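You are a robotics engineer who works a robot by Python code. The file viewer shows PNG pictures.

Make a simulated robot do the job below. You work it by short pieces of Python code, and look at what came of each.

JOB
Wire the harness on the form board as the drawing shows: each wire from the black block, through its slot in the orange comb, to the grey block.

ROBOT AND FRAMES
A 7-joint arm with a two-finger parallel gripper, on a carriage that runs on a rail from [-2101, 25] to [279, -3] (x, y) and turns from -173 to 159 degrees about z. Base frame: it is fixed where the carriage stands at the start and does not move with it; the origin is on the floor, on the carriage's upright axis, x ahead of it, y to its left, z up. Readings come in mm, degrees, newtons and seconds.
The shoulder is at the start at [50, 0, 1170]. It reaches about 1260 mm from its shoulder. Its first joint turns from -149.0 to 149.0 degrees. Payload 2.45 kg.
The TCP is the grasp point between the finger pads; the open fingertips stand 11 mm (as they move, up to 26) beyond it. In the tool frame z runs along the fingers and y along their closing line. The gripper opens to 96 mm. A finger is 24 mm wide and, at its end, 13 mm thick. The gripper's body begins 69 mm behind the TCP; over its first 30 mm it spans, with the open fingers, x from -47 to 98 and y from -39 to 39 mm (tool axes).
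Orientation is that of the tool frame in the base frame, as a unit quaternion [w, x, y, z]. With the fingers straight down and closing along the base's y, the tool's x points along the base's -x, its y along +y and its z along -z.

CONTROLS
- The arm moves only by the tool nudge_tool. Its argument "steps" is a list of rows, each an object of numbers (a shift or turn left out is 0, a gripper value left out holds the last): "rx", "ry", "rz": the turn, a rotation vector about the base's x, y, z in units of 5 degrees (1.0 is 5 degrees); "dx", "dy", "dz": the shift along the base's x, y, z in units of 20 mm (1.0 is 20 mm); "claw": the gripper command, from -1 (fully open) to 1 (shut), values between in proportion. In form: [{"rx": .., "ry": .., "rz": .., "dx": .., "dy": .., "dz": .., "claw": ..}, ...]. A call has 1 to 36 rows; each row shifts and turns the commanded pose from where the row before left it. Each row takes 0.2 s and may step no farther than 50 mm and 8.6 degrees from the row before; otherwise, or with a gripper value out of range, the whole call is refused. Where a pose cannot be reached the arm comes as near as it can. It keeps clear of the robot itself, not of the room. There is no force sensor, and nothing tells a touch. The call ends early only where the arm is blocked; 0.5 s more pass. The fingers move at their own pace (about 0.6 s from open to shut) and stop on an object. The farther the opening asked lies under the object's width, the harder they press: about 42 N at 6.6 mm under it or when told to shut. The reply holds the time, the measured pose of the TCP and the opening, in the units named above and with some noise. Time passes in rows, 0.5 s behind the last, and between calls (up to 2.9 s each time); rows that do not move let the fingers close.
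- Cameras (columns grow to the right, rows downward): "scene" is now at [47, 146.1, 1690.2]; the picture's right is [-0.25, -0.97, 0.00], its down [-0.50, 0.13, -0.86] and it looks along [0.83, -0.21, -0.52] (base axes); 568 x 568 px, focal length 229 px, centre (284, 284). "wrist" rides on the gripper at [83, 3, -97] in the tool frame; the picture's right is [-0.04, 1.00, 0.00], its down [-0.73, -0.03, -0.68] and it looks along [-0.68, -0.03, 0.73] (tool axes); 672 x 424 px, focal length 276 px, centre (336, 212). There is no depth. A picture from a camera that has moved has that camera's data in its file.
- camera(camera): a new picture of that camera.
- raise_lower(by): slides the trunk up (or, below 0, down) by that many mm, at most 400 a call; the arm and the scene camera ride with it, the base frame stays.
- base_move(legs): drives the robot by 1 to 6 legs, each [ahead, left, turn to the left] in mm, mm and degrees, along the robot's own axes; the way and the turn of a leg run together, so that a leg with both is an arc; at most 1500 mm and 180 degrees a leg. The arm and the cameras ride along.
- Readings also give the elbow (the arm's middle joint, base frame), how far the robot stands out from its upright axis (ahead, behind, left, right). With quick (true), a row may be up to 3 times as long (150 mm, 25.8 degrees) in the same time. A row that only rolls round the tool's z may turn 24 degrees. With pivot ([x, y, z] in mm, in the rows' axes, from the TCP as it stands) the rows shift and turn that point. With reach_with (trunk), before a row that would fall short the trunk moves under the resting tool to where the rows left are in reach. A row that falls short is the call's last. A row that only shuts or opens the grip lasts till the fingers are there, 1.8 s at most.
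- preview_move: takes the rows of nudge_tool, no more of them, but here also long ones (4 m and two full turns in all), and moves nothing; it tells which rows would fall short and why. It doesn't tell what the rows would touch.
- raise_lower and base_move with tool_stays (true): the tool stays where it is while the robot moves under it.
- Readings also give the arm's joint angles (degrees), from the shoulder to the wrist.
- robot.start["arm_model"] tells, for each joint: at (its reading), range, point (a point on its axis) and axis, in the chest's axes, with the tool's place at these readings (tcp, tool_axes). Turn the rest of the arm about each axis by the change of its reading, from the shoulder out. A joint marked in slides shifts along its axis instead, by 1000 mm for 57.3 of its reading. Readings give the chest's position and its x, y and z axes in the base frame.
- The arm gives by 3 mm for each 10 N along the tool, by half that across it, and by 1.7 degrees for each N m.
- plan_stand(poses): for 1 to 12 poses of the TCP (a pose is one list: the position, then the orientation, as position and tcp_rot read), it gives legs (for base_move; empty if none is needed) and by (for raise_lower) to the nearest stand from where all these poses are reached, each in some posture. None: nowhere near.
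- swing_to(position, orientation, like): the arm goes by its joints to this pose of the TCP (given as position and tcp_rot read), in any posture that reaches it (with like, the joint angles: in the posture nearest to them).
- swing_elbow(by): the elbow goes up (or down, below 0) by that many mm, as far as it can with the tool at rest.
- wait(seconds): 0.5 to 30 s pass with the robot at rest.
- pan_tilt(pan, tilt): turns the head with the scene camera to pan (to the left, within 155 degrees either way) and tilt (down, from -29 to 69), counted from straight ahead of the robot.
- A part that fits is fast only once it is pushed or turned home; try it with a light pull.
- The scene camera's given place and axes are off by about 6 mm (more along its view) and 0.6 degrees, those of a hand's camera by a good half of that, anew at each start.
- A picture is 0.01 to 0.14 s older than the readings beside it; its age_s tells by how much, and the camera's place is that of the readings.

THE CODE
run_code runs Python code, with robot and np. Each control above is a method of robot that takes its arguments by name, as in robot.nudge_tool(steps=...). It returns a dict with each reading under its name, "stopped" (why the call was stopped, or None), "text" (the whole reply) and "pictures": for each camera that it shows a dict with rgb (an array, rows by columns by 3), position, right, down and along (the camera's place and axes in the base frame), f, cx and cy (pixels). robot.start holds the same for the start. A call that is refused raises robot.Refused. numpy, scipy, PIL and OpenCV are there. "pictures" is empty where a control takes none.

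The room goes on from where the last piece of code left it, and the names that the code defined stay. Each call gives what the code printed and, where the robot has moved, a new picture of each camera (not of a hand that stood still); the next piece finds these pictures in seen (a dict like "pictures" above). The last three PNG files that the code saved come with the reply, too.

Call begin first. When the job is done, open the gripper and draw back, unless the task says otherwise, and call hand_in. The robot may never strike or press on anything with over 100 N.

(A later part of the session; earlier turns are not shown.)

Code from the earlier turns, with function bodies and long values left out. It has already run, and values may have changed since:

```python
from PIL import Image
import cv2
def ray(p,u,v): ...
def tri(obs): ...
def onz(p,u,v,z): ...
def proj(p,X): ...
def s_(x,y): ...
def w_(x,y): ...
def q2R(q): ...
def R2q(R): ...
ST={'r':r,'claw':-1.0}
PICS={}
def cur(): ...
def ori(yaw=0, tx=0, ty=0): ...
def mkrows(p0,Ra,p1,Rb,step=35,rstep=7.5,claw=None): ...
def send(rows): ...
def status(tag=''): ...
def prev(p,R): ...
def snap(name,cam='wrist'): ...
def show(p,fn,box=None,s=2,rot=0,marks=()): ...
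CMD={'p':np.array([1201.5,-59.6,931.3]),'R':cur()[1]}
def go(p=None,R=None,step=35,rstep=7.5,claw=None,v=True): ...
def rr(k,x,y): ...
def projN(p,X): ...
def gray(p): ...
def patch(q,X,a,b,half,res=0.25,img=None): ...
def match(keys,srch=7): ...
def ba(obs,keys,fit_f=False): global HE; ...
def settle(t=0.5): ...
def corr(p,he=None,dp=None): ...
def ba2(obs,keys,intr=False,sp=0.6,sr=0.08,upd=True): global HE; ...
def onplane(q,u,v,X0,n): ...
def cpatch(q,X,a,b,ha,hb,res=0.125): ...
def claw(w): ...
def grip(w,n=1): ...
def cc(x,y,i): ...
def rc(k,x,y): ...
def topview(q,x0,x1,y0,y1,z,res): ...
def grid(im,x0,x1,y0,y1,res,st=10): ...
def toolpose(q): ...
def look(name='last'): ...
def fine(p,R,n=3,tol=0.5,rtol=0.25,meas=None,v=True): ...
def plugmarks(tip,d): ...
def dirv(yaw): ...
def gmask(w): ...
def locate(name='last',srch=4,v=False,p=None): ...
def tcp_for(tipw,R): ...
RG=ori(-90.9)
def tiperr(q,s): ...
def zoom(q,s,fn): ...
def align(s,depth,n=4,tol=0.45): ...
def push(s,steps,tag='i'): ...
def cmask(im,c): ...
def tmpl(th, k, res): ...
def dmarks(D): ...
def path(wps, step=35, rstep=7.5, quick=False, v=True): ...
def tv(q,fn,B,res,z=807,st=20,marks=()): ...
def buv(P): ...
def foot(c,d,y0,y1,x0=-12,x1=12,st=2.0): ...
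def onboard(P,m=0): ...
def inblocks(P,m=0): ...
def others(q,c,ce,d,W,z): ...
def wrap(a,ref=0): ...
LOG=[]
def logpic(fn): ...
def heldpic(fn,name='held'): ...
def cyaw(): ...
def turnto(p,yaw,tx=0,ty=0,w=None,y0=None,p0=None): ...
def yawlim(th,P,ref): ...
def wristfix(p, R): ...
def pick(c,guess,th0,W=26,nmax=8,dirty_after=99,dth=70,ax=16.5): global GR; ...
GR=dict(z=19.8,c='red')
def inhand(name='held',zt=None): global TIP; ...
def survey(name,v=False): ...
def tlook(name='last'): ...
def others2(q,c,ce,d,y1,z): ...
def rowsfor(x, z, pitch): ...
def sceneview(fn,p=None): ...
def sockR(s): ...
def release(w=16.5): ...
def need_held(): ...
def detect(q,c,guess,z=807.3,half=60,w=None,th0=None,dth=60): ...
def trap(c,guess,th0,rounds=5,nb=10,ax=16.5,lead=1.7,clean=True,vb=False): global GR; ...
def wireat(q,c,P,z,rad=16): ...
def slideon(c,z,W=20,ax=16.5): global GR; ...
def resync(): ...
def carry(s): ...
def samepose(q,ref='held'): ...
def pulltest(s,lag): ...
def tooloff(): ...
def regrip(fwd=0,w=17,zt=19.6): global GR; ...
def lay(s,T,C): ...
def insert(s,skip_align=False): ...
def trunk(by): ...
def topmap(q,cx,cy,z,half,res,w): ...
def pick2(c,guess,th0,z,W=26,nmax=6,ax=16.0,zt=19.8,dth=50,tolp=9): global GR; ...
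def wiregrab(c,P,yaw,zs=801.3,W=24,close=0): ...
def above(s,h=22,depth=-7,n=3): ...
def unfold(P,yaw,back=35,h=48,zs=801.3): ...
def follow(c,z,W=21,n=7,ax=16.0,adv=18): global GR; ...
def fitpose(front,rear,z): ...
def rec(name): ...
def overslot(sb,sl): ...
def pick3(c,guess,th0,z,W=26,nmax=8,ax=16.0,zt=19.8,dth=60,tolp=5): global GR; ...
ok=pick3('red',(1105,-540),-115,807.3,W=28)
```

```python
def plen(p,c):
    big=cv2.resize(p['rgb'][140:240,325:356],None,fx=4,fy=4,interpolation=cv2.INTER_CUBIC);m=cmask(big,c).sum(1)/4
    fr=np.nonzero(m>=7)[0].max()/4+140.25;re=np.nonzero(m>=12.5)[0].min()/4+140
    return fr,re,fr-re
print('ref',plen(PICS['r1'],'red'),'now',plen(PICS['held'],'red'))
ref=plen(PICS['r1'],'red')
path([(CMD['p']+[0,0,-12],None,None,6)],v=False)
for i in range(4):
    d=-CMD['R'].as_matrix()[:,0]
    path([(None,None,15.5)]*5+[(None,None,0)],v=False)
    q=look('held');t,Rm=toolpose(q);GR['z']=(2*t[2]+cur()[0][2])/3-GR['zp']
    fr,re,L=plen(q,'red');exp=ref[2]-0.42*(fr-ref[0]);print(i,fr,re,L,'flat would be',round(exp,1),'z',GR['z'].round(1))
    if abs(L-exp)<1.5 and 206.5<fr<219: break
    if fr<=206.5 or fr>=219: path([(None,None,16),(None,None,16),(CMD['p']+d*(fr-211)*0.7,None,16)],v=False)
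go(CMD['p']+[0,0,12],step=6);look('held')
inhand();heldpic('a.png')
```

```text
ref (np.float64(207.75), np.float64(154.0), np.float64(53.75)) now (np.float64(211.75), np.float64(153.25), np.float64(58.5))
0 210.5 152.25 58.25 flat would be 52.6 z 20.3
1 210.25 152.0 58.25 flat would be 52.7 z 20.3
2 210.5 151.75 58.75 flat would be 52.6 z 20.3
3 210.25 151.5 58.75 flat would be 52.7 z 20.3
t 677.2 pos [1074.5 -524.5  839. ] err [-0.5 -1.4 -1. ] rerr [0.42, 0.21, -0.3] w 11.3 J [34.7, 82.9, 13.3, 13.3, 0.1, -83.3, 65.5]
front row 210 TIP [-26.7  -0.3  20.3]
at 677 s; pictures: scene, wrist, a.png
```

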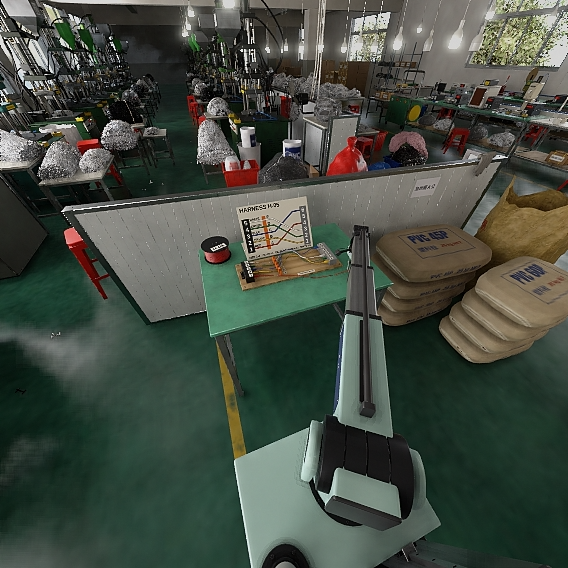

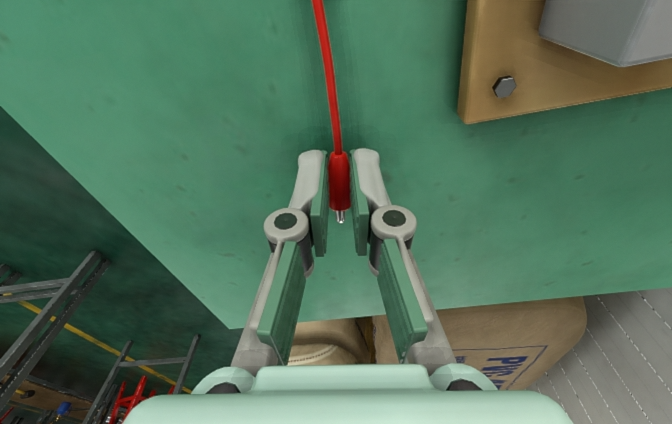

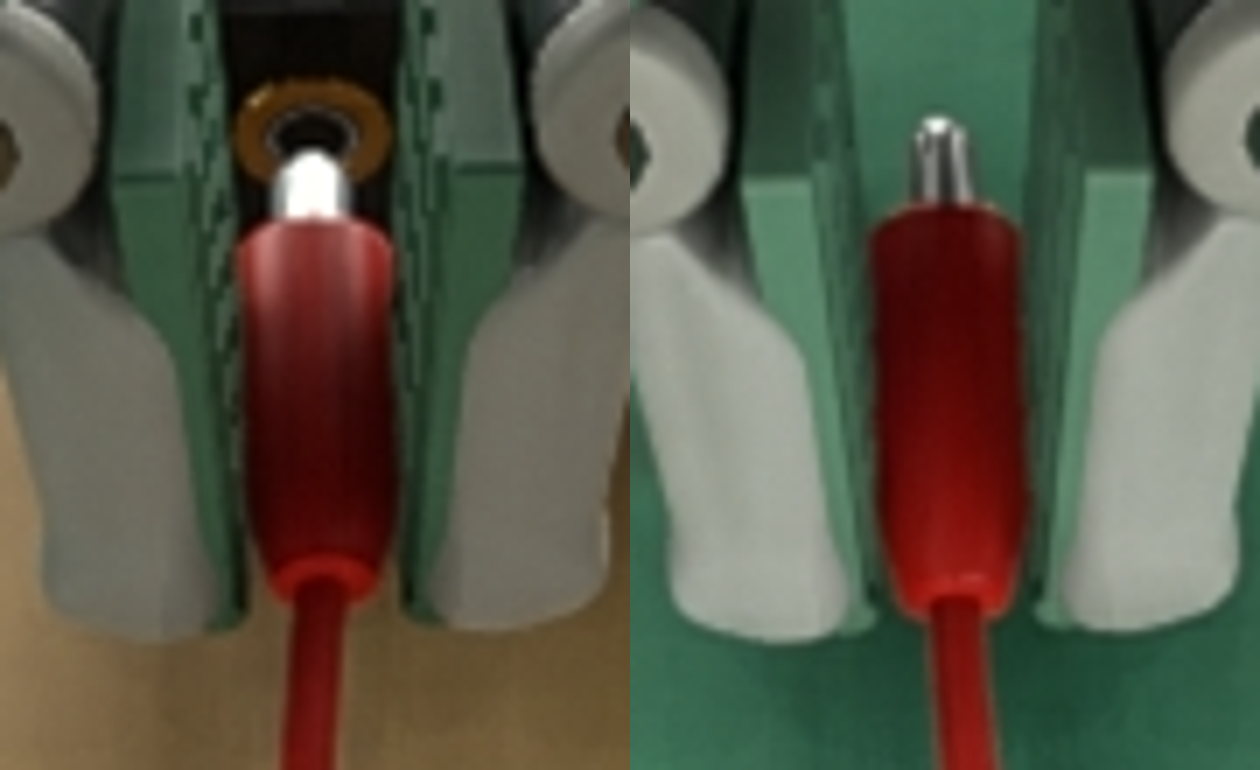

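```python
import inspect
q=look('now')
show(q,'w.png',s=2,rot=180)
sc=robot.camera(camera='scene')['pictures']['scene']
show(sc,'s.png',box=(200,190,440,360),s=5)
heldpic('h.png','now')
print(ST['r']['text'])
```

```text
time_s: 677.2
position: [1074.5, -524.5, 839.0]
tcp_rot: [-0.004, 0.768, 0.641, 0.001]
grip_width: 11.3
joint angles: [34.7, 82.9, 13.3, 13.3, 0.1, -83.3, 65.5]
elbow: [994.9, -471.5, 1066.3]
joints allow a turn about the tool's z of: [100.0, -230.0]
trunk travel left (down, up): [-675.0, 35.0]
robot x, y, heading: [273.2, 0.5, 0.3]
stands out: [854.0, 2585.0, 295.0, 574.0]
chest position: [272.1, -3.3, 1169.8]
chest axes: [[1.0, 0.0001, 0.0], [-0.0001, 1.0, 0.0], [0.0, 0.0, 1.0]]
head pan, tilt: [-19.9, 45.0]
at 677 s; pictures: w.png, s.png, h.png
```

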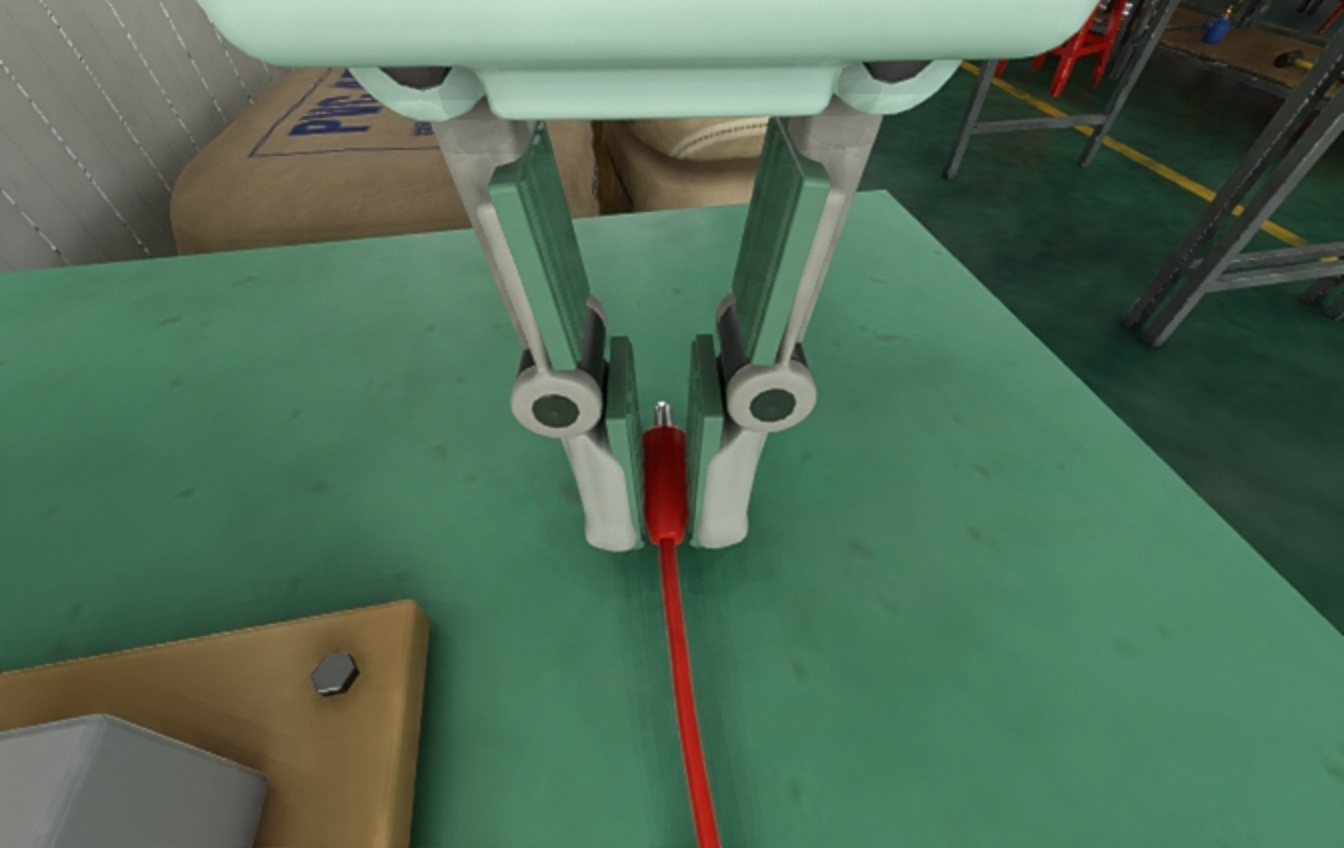

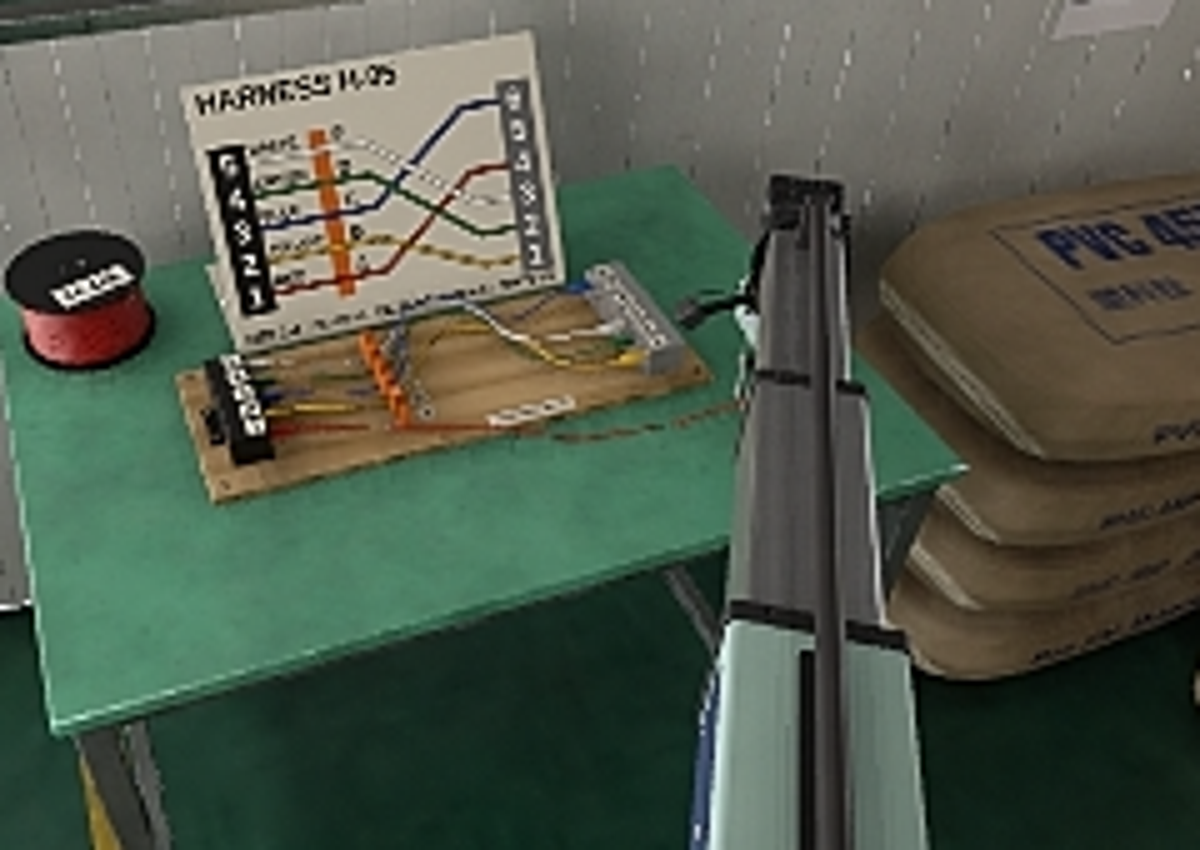

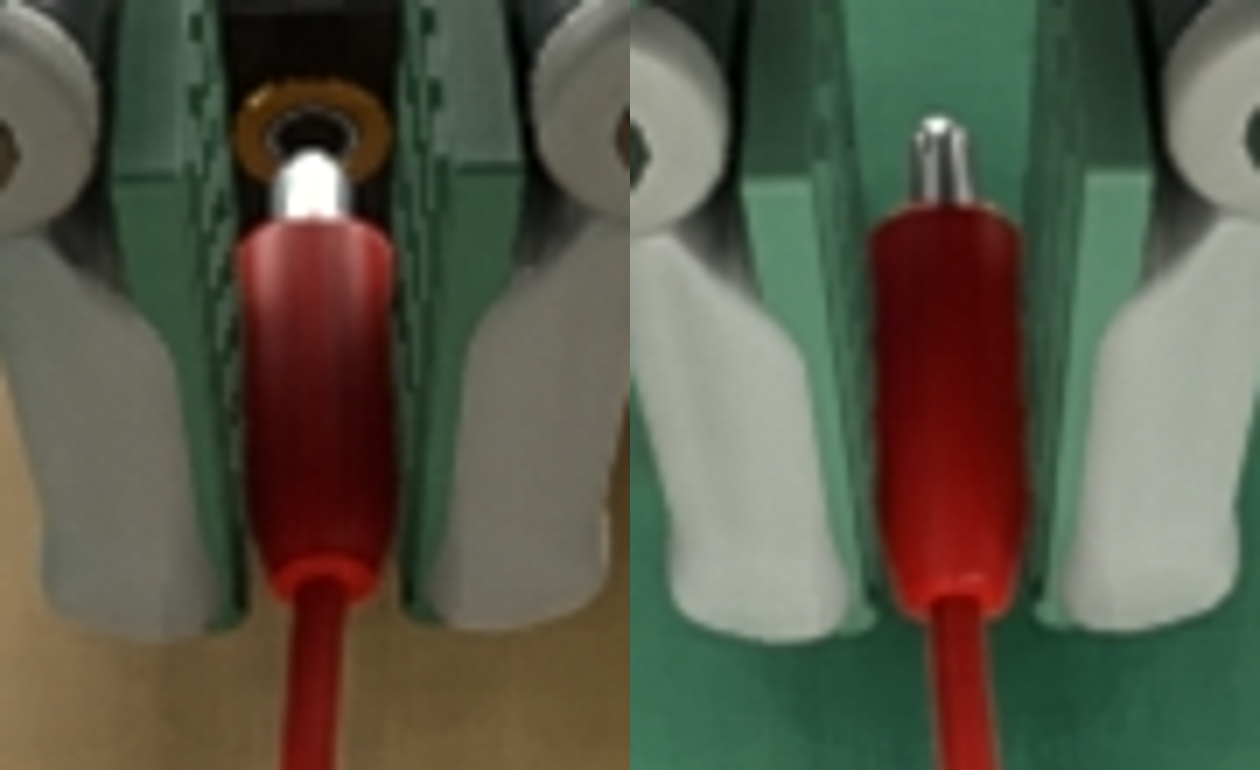

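```python
d=-CMD['R'].as_matrix()[:,0];p0=CMD['p'].copy();R=CMD['R']
path([(p0-d*25+[0,0,70],R,None,25),(None,None,None),(p0-d*20+[0,0,0],R,None,25),(p0-d*20+[0,0,-11],R,None,8)])
regrip(0,17)
heldpic('h.png');show(PICS['held'],'w.png',s=2,rot=180);print(plen(PICS['held'],'red'),plen(PICS['r1'],'red'))
```

```text
t 679.5 pos [1078.1 -503.1  828. ] err [-0.4  0.3 -1. ] rerr [0.4, 0.2, -0.3] w 11.3 J [33.6, 82.1, 13.0, 13.0, 0.1, -82.5, 66.6]
z 826.1 828.0 cmd 828.8 w 11.5
(np.float64(220.25), np.float64(169.5), np.float64(50.75)) (np.float64(207.75), np.float64(154.0), np.float64(53.75))
at 681 s; pictures: scene, wrist, h.png, w.png
```

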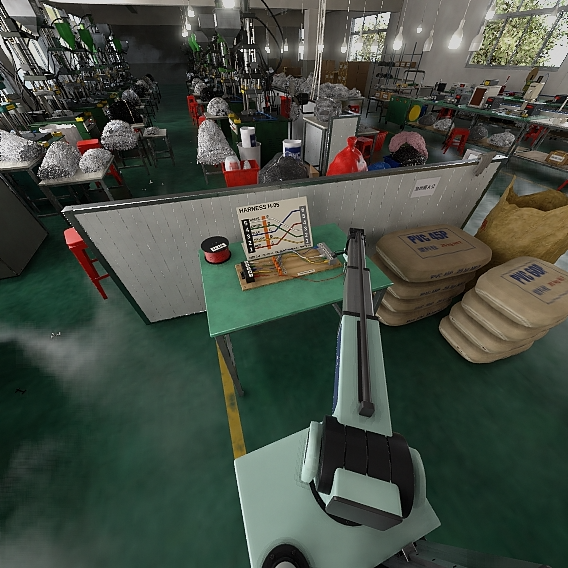

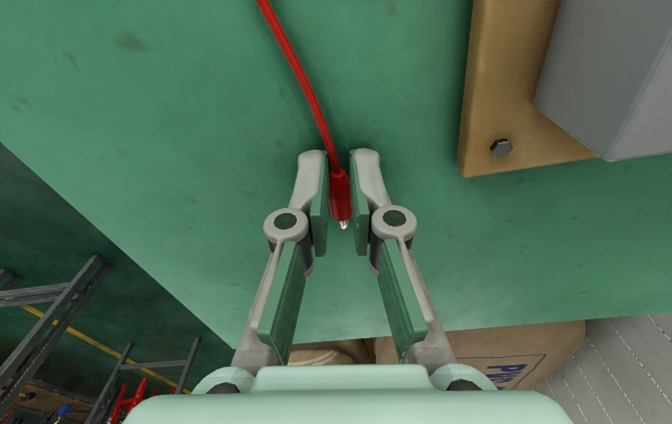

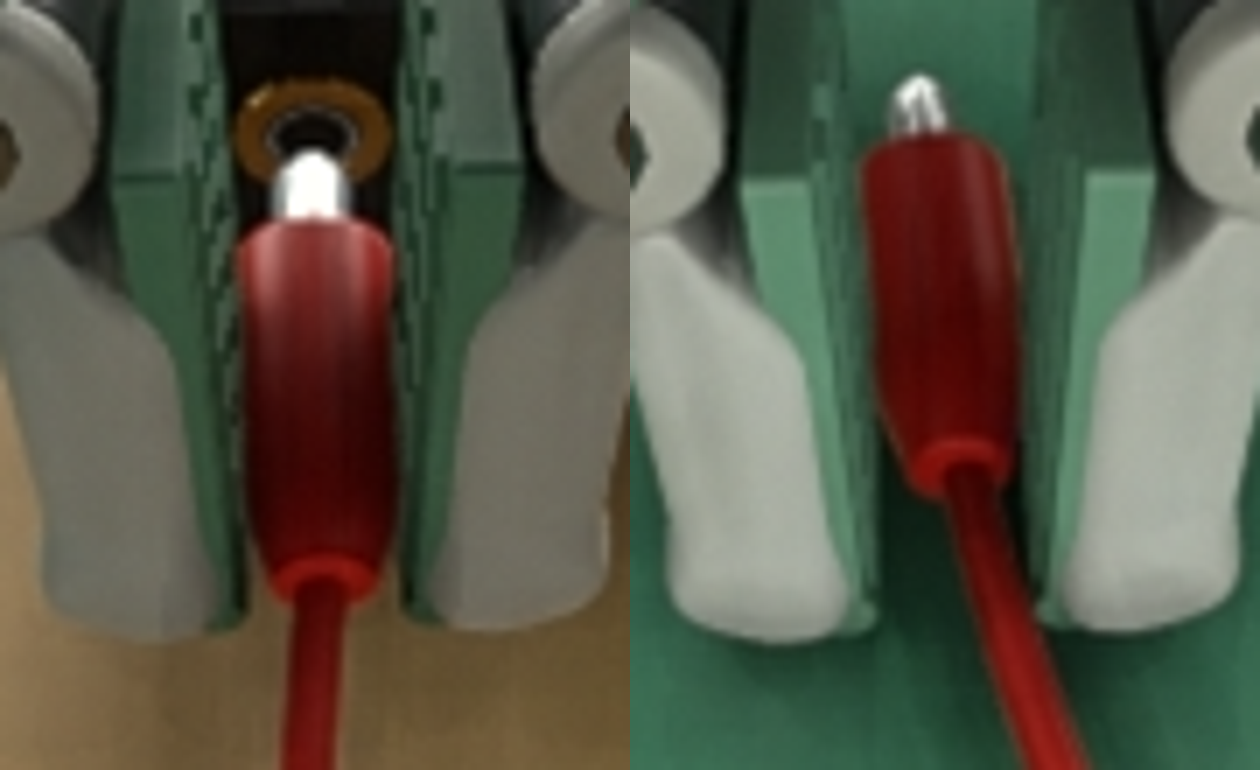

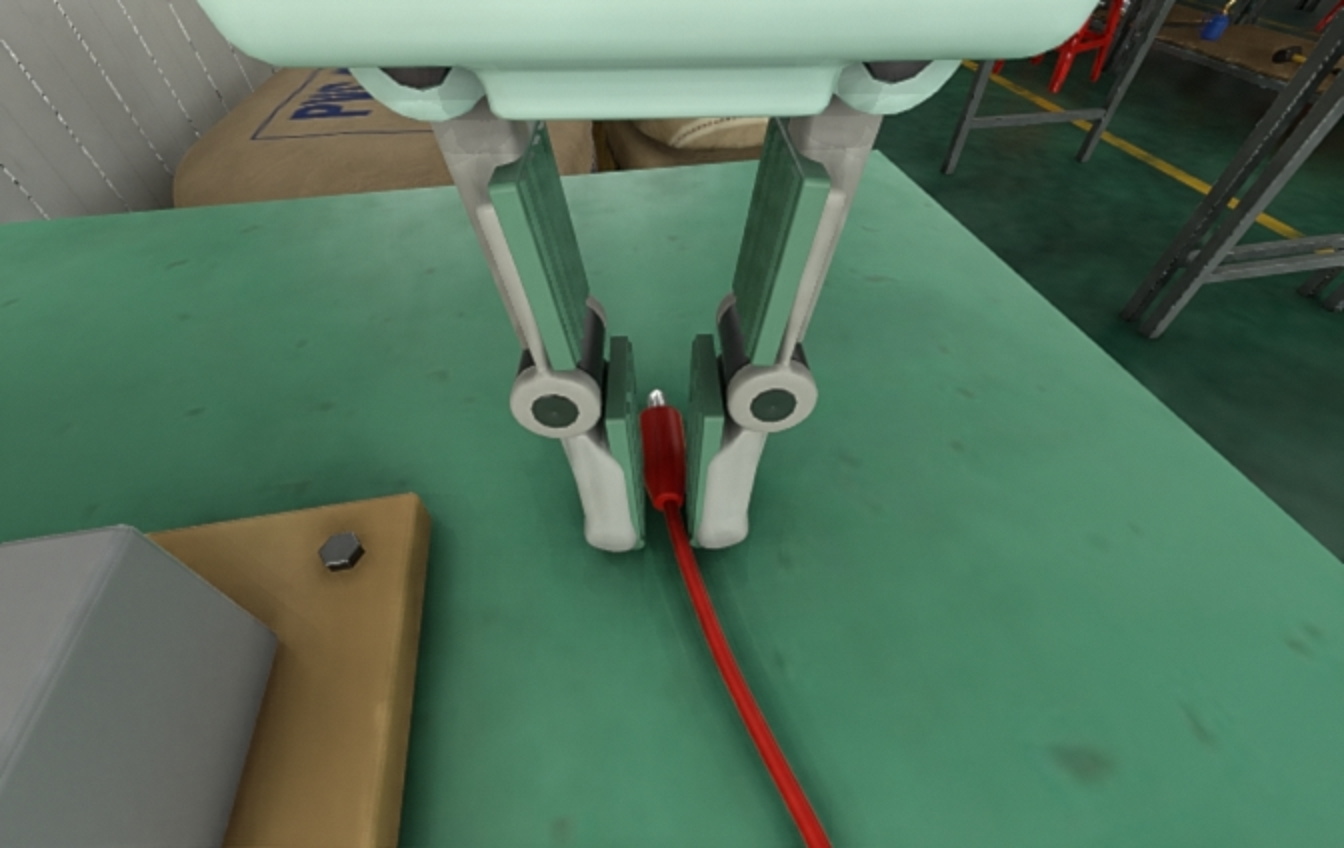

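```python
d=-CMD['R'].as_matrix()[:,0];y=cyaw();R=ori(y+10);p=CMD['p']+d*10+[0,0,0.4]
path([(None,None,16),(None,None,16),(p,R,16,11),(None,None,16),(None,None,16),(None,None,0)],rstep=8,v=False)
q=look('held');t,Rm=toolpose(q);GR['z']=(2*t[2]+cur()[0][2])/3-GR['zp'];print(t,cur()[0],GR,ST['r']['grip_width'])
heldpic('h.png');show(PICS['held'],'w.png',s=2,rot=180);print(plen(PICS['held'],'red'),plen(PICS['r1'],'red'))
```

```text
[1075.1 -515.6  829. ] [1075.3 -513.4  828.9] {'z': np.float64(21.666482182101618), 'c': 'red', 'zp': 807.3} 11.5
(np.float64(212.75), np.float64(154.75), np.float64(58.0)) (np.float64(207.75), np.float64(154.0), np.float64(53.75))
at 684 s; pictures: scene, wrist, h.png, w.png
```

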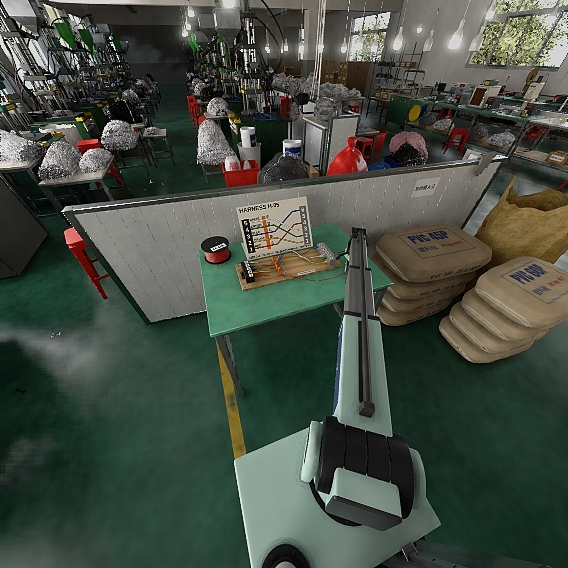

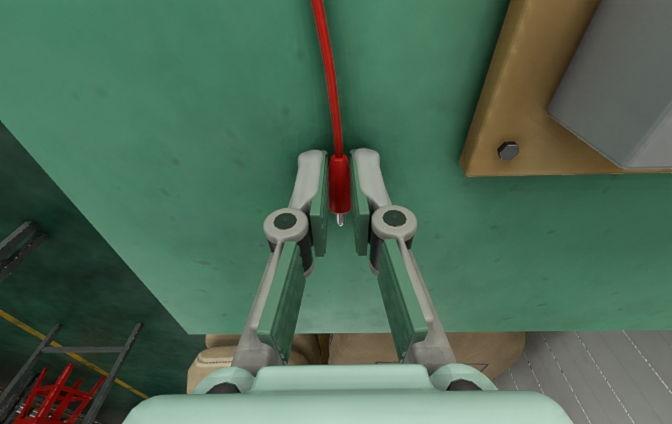

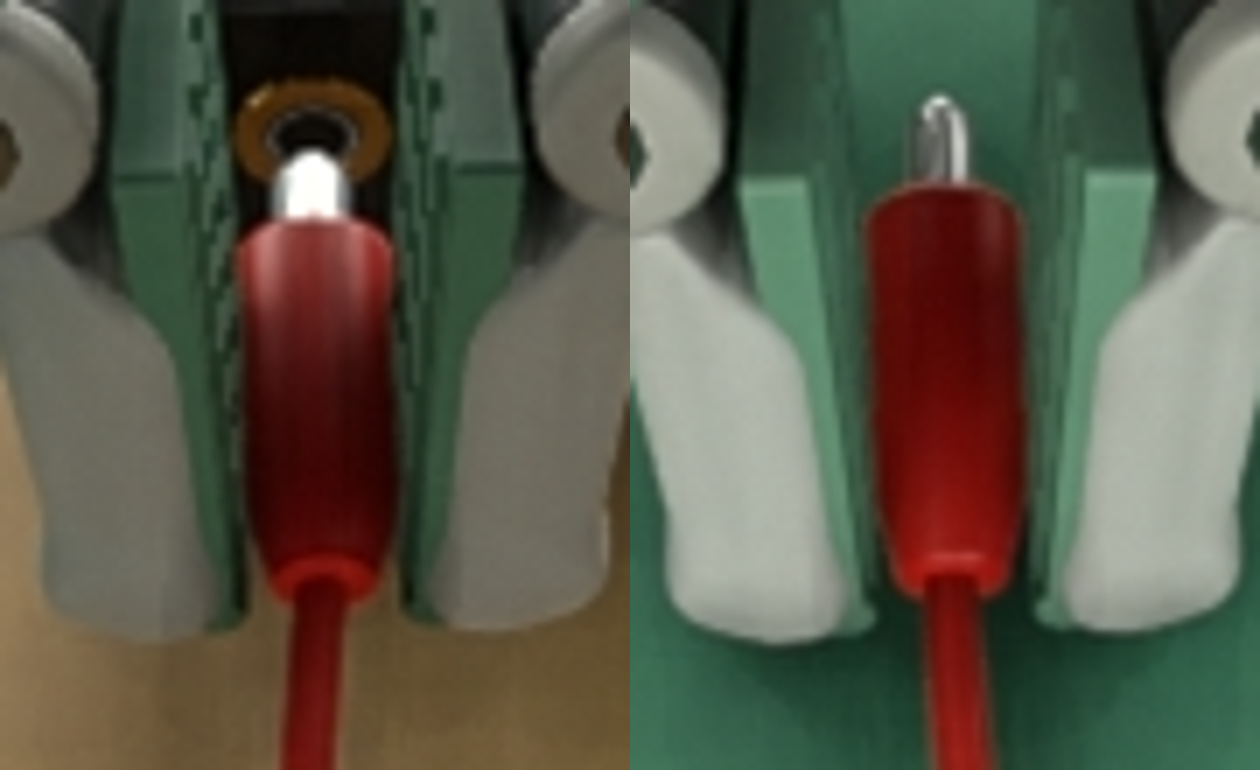

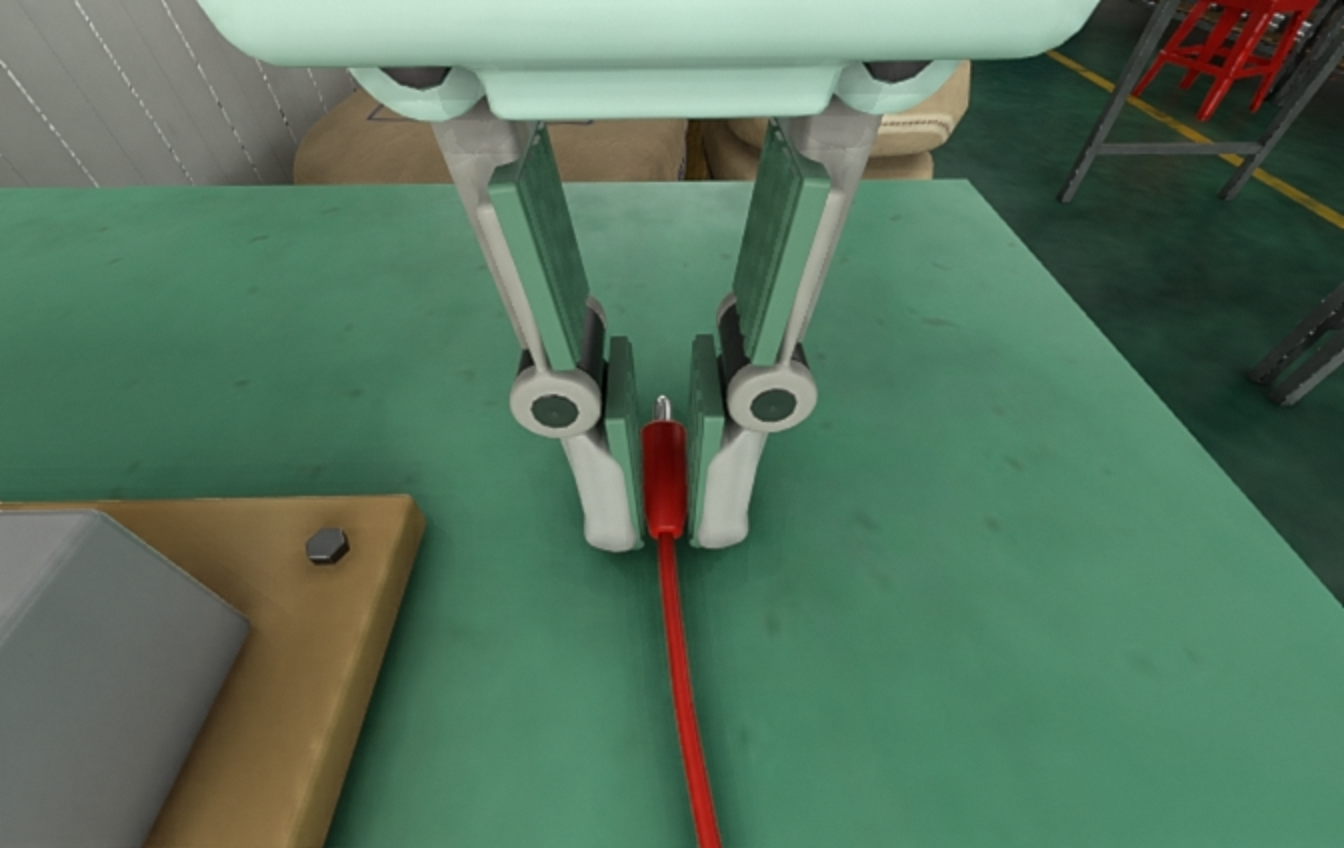

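```python
ims=[]
def crop(q): return np.array(Image.fromarray(q['rgb']).crop((300,110,380,240)).resize((400,650),Image.BICUBIC).rotate(180))
path([(CMD['p']+[0,0,-1.2],None,24),(None,None,24)],v=False)
for i in range(3):
    q=look('o%d'%i);ims.append(crop(q));print(plen(q,'red'),toolpose(q)[0],ST['r']['grip_width'])
Image.fromarray(np.hstack(ims)).save('h.png');show(q,'w.png',s=2,rot=180)
```

```text
(np.float64(214.25), np.float64(156.25), np.float64(58.0)) [1074.6 -515.3  827.9] 24.1
(np.float64(214.25), np.float64(156.0), np.float64(58.25)) [1074.6 -515.3  827.9] 24.1
(np.float64(214.0), np.float64(156.25), np.float64(57.75)) [1074.6 -515.3  828. ] 24.1
at 685 s; pictures: scene, wrist, h.png, w.png
```

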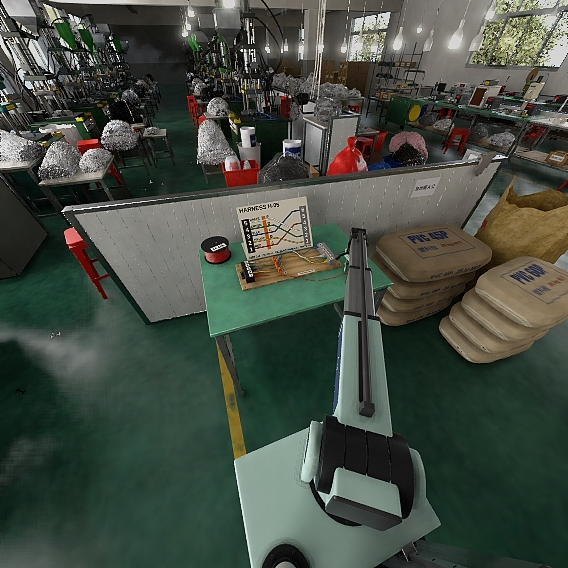

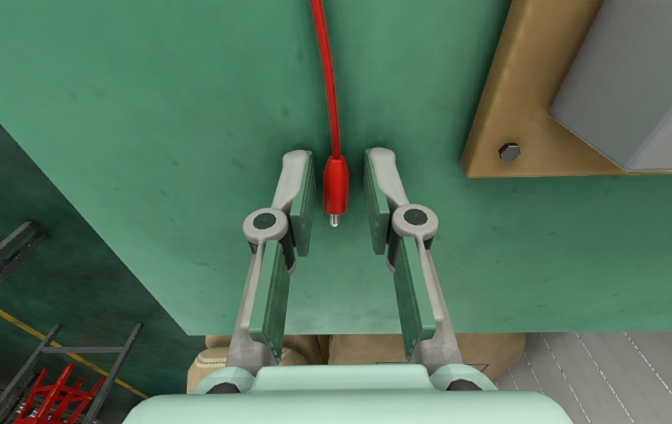

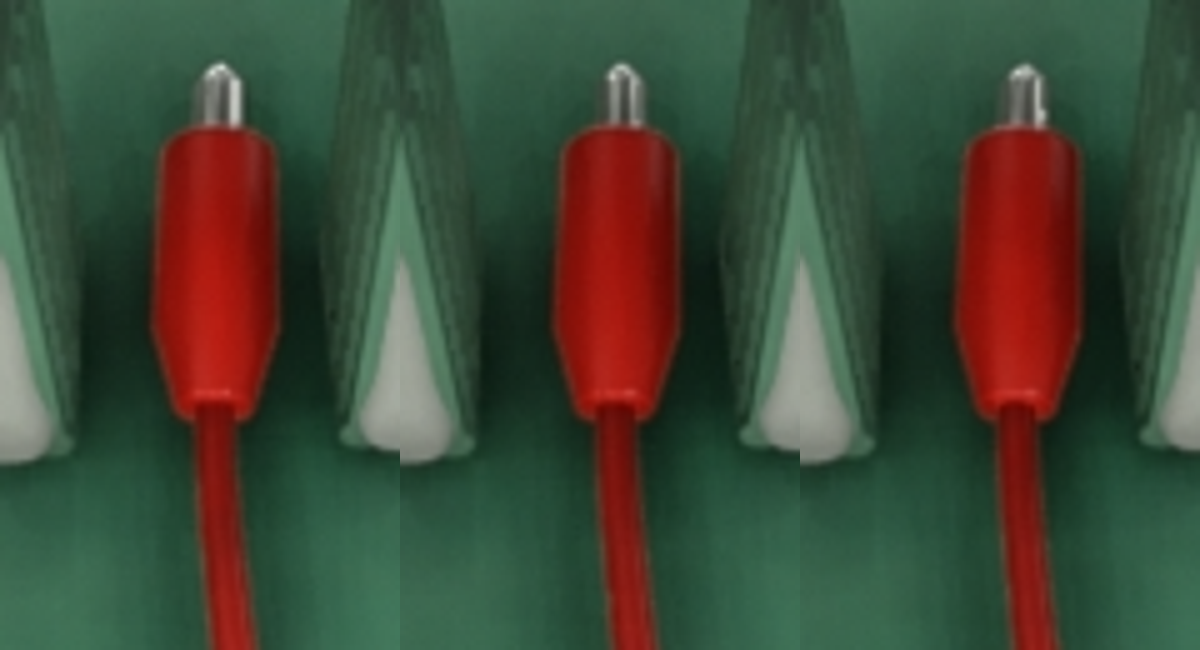

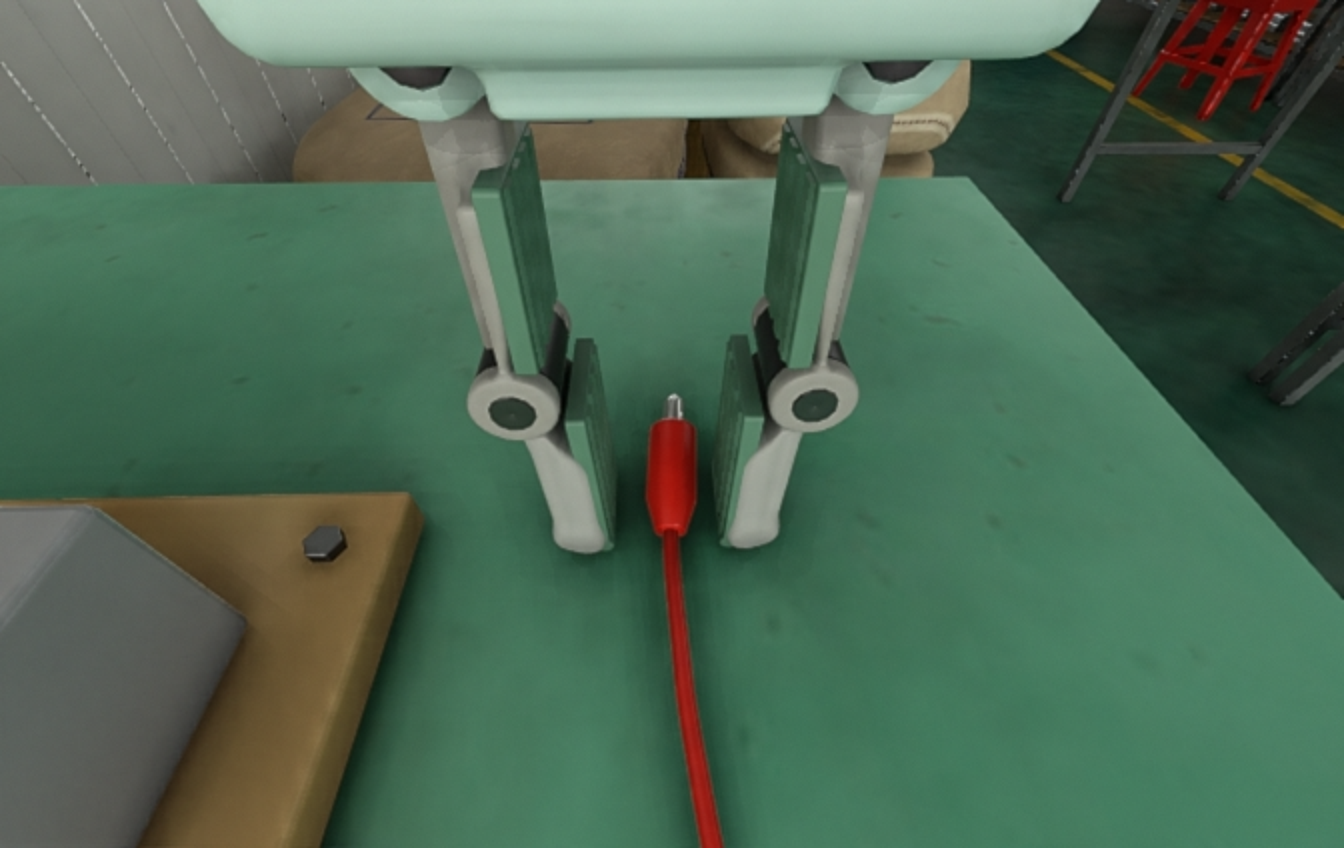

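```python
t=resync()
path([(CMD['p']+[-2,0,827.0-t[2]],None,24),(None,None,24),(None,None,0)],v=False)
q=look('held');need_held();print(toolpose(q)[0],plen(q,'red'))
P=overslot('b1','A')
for a in [(455,120,-150),(465,240,-120),(474,260,0),(479,170),(481,90),(481,30)]: print(P(*a))
print(CMD['p'],np.linalg.norm(CMD['p']-P(1e-3,0)))
```

```text
[1073.4 -515.   826.1] (np.float64(215.0), np.float64(158.25), np.float64(56.75))
[1027.  -458.8  977. ]
[1057.9 -426.6 1097. ]
[1177.4 -445.  1117. ]
[1176.  -496.5 1027. ]
[1175.3 -521.1  947. ]
[1175.1 -528.7  887. ]
[1074.7 -513.2  827.4] 478.9678930162193
at 687 s; pictures: scene, wrist
```

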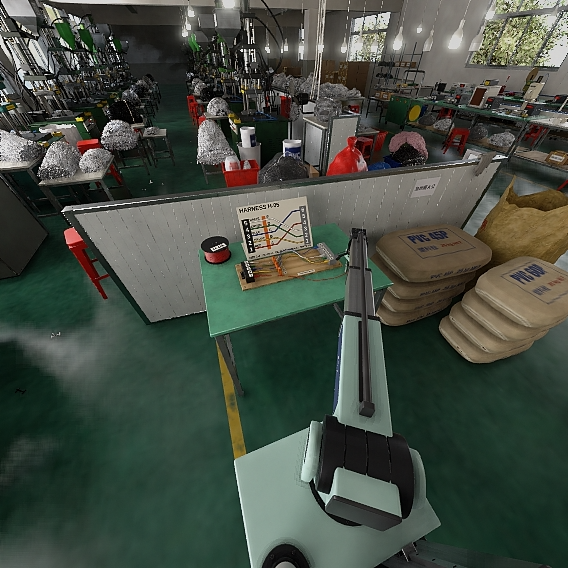

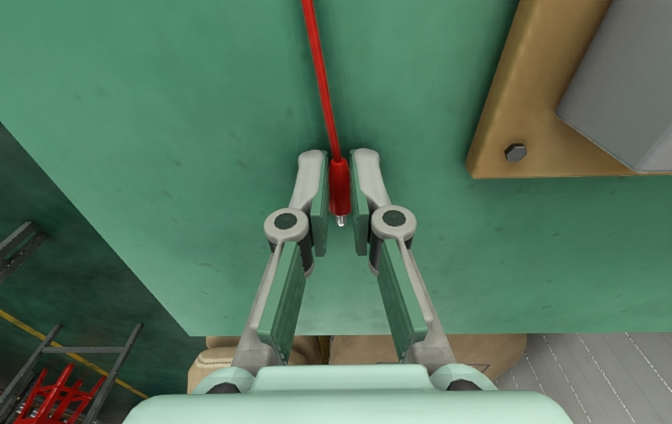

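```python
path([(CMD['p']+[0,3,30],None,None,15),(P(470,100,-112),ori(-95),None,25),(P(470,240,-95),ori(-95),None,25),(P(474,260,0),RG,None,20)])
need_held();q=look('hi');samepose(q);show(q,'w.png',s=2,rot=180)
def scn(fn='s.png',box=(235,235,355,295),s=10):
    sc=robot.camera(camera='scene')['pictures']['scene'];show(sc,fn,box=box,s=s);return sc
scn('s0.png')
path([(P(479,170),RG,None,15),(P(481,90),RG,None,12)]);need_held();scn('s.png');
```

```text
t 691.8 pos [1176.8 -444.  1115.2] err [-0.6  1.  -1.8] rerr [0.4, 0.2, -0.2] w 11.3 J [27.4, 99.6, 14.8, 14.8, 0.2, -100.0, 63.8]
  rear edge shift 0 ncc 0.68 0.68
t 695.3 pos [1175.9 -522.2  945.4] err [ 0.6 -1.1 -1.6] rerr [0.4, 0.2, -0.2] w 11.3 J [31.4, 89.6, 15.4, 15.4, 0.2, -90.0, 59.8]
at 695 s; pictures: scene, wrist, w.png, s0.png, s.png
```

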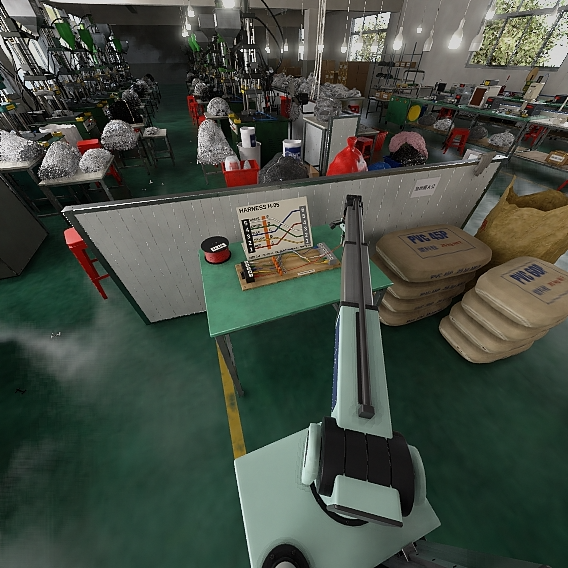

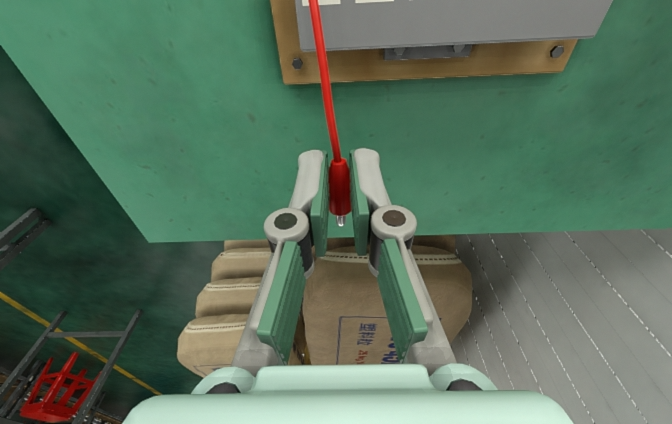

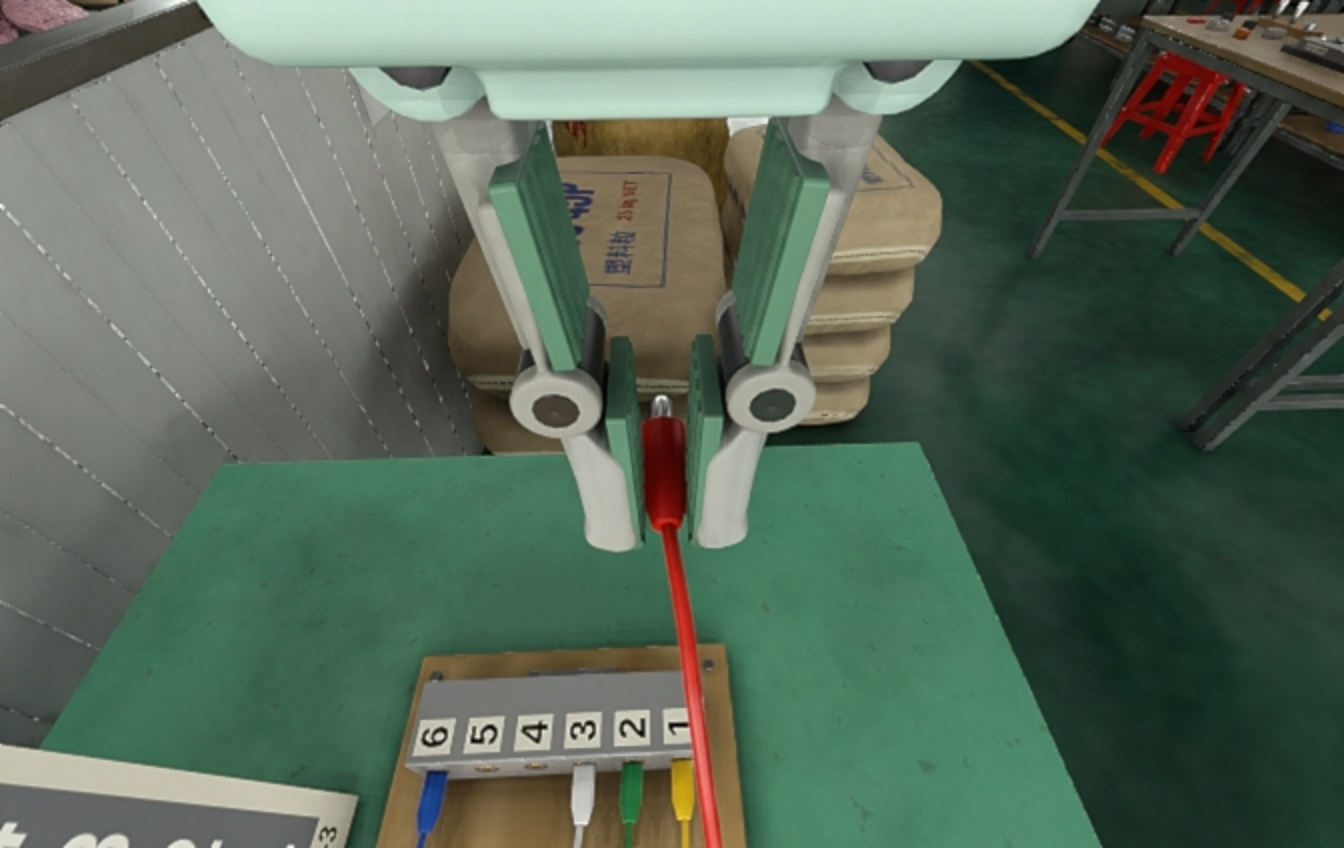

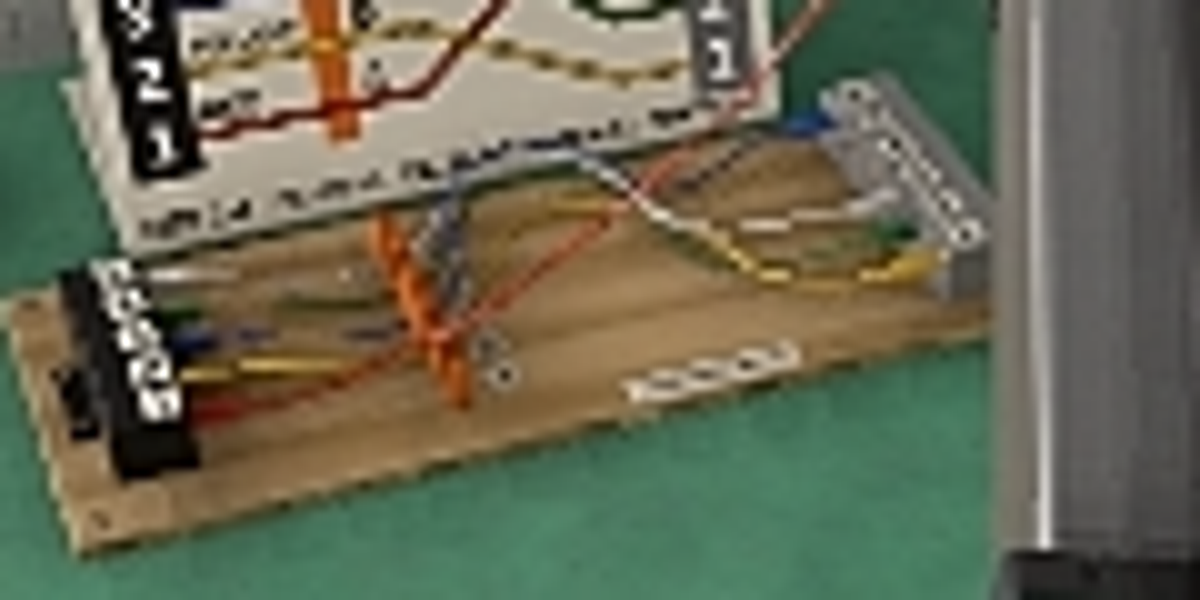

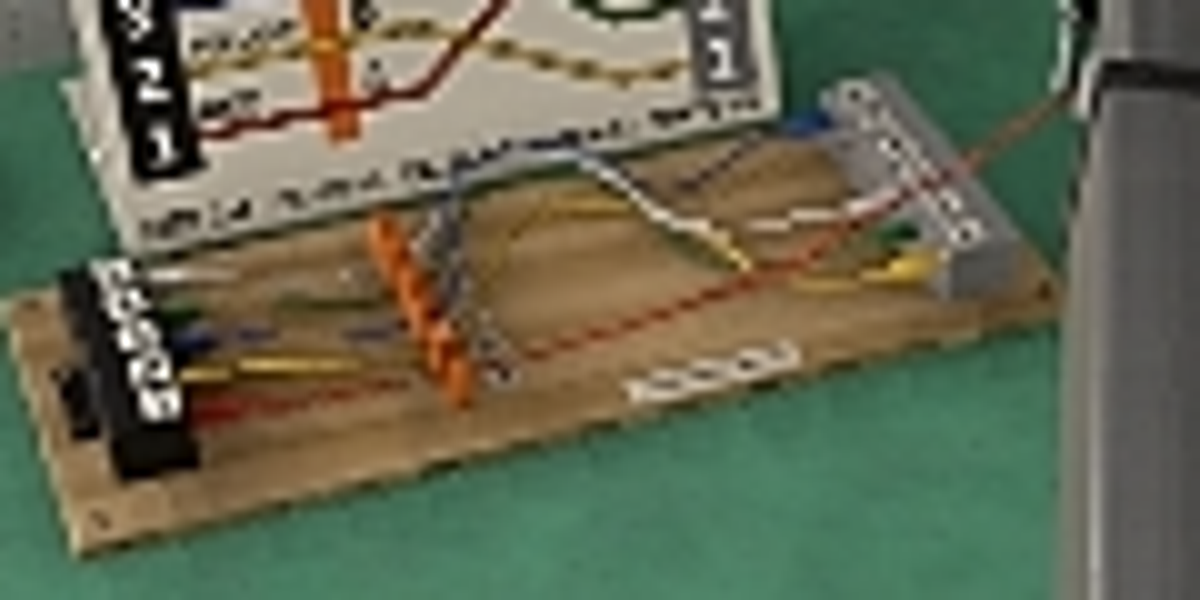

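```python
path([(P(481,30),RG,None,12),([1125,-513,887],ori(-100),None,15),([1080,-498,870],ori(-105),None,15),([1078,-498,840],ori(-105),None,15),([1078,-498,828.5],ori(-105),None,8)])
need_held();scn('s.png')
t=resync();path([(CMD['p']+[0,0,827.2-t[2]],None,20),(None,None,20),(None,None,20)],v=False)
q=look('o');print(plen(q,'red'),toolpose(q)[0],ST['r']['grip_width']);show(q,'w.png',s=2,rot=180);heldpic('h.png','o')
```

```text
t 699.4 pos [1077.2 -498.2  827.3] err [-0.8 -0.2 -1.2] rerr [0.5, 0.3, -0.1] w 11.3 J [33.3, 82.1, 12.9, 12.9, 0.2, -82.6, 71.7]
(np.float64(240.0), np.float64(192.5), np.float64(47.5)) [1076.8 -499.3  826.3] 20.1
at 701 s; pictures: scene, wrist, s.png, w.png, h.png
```

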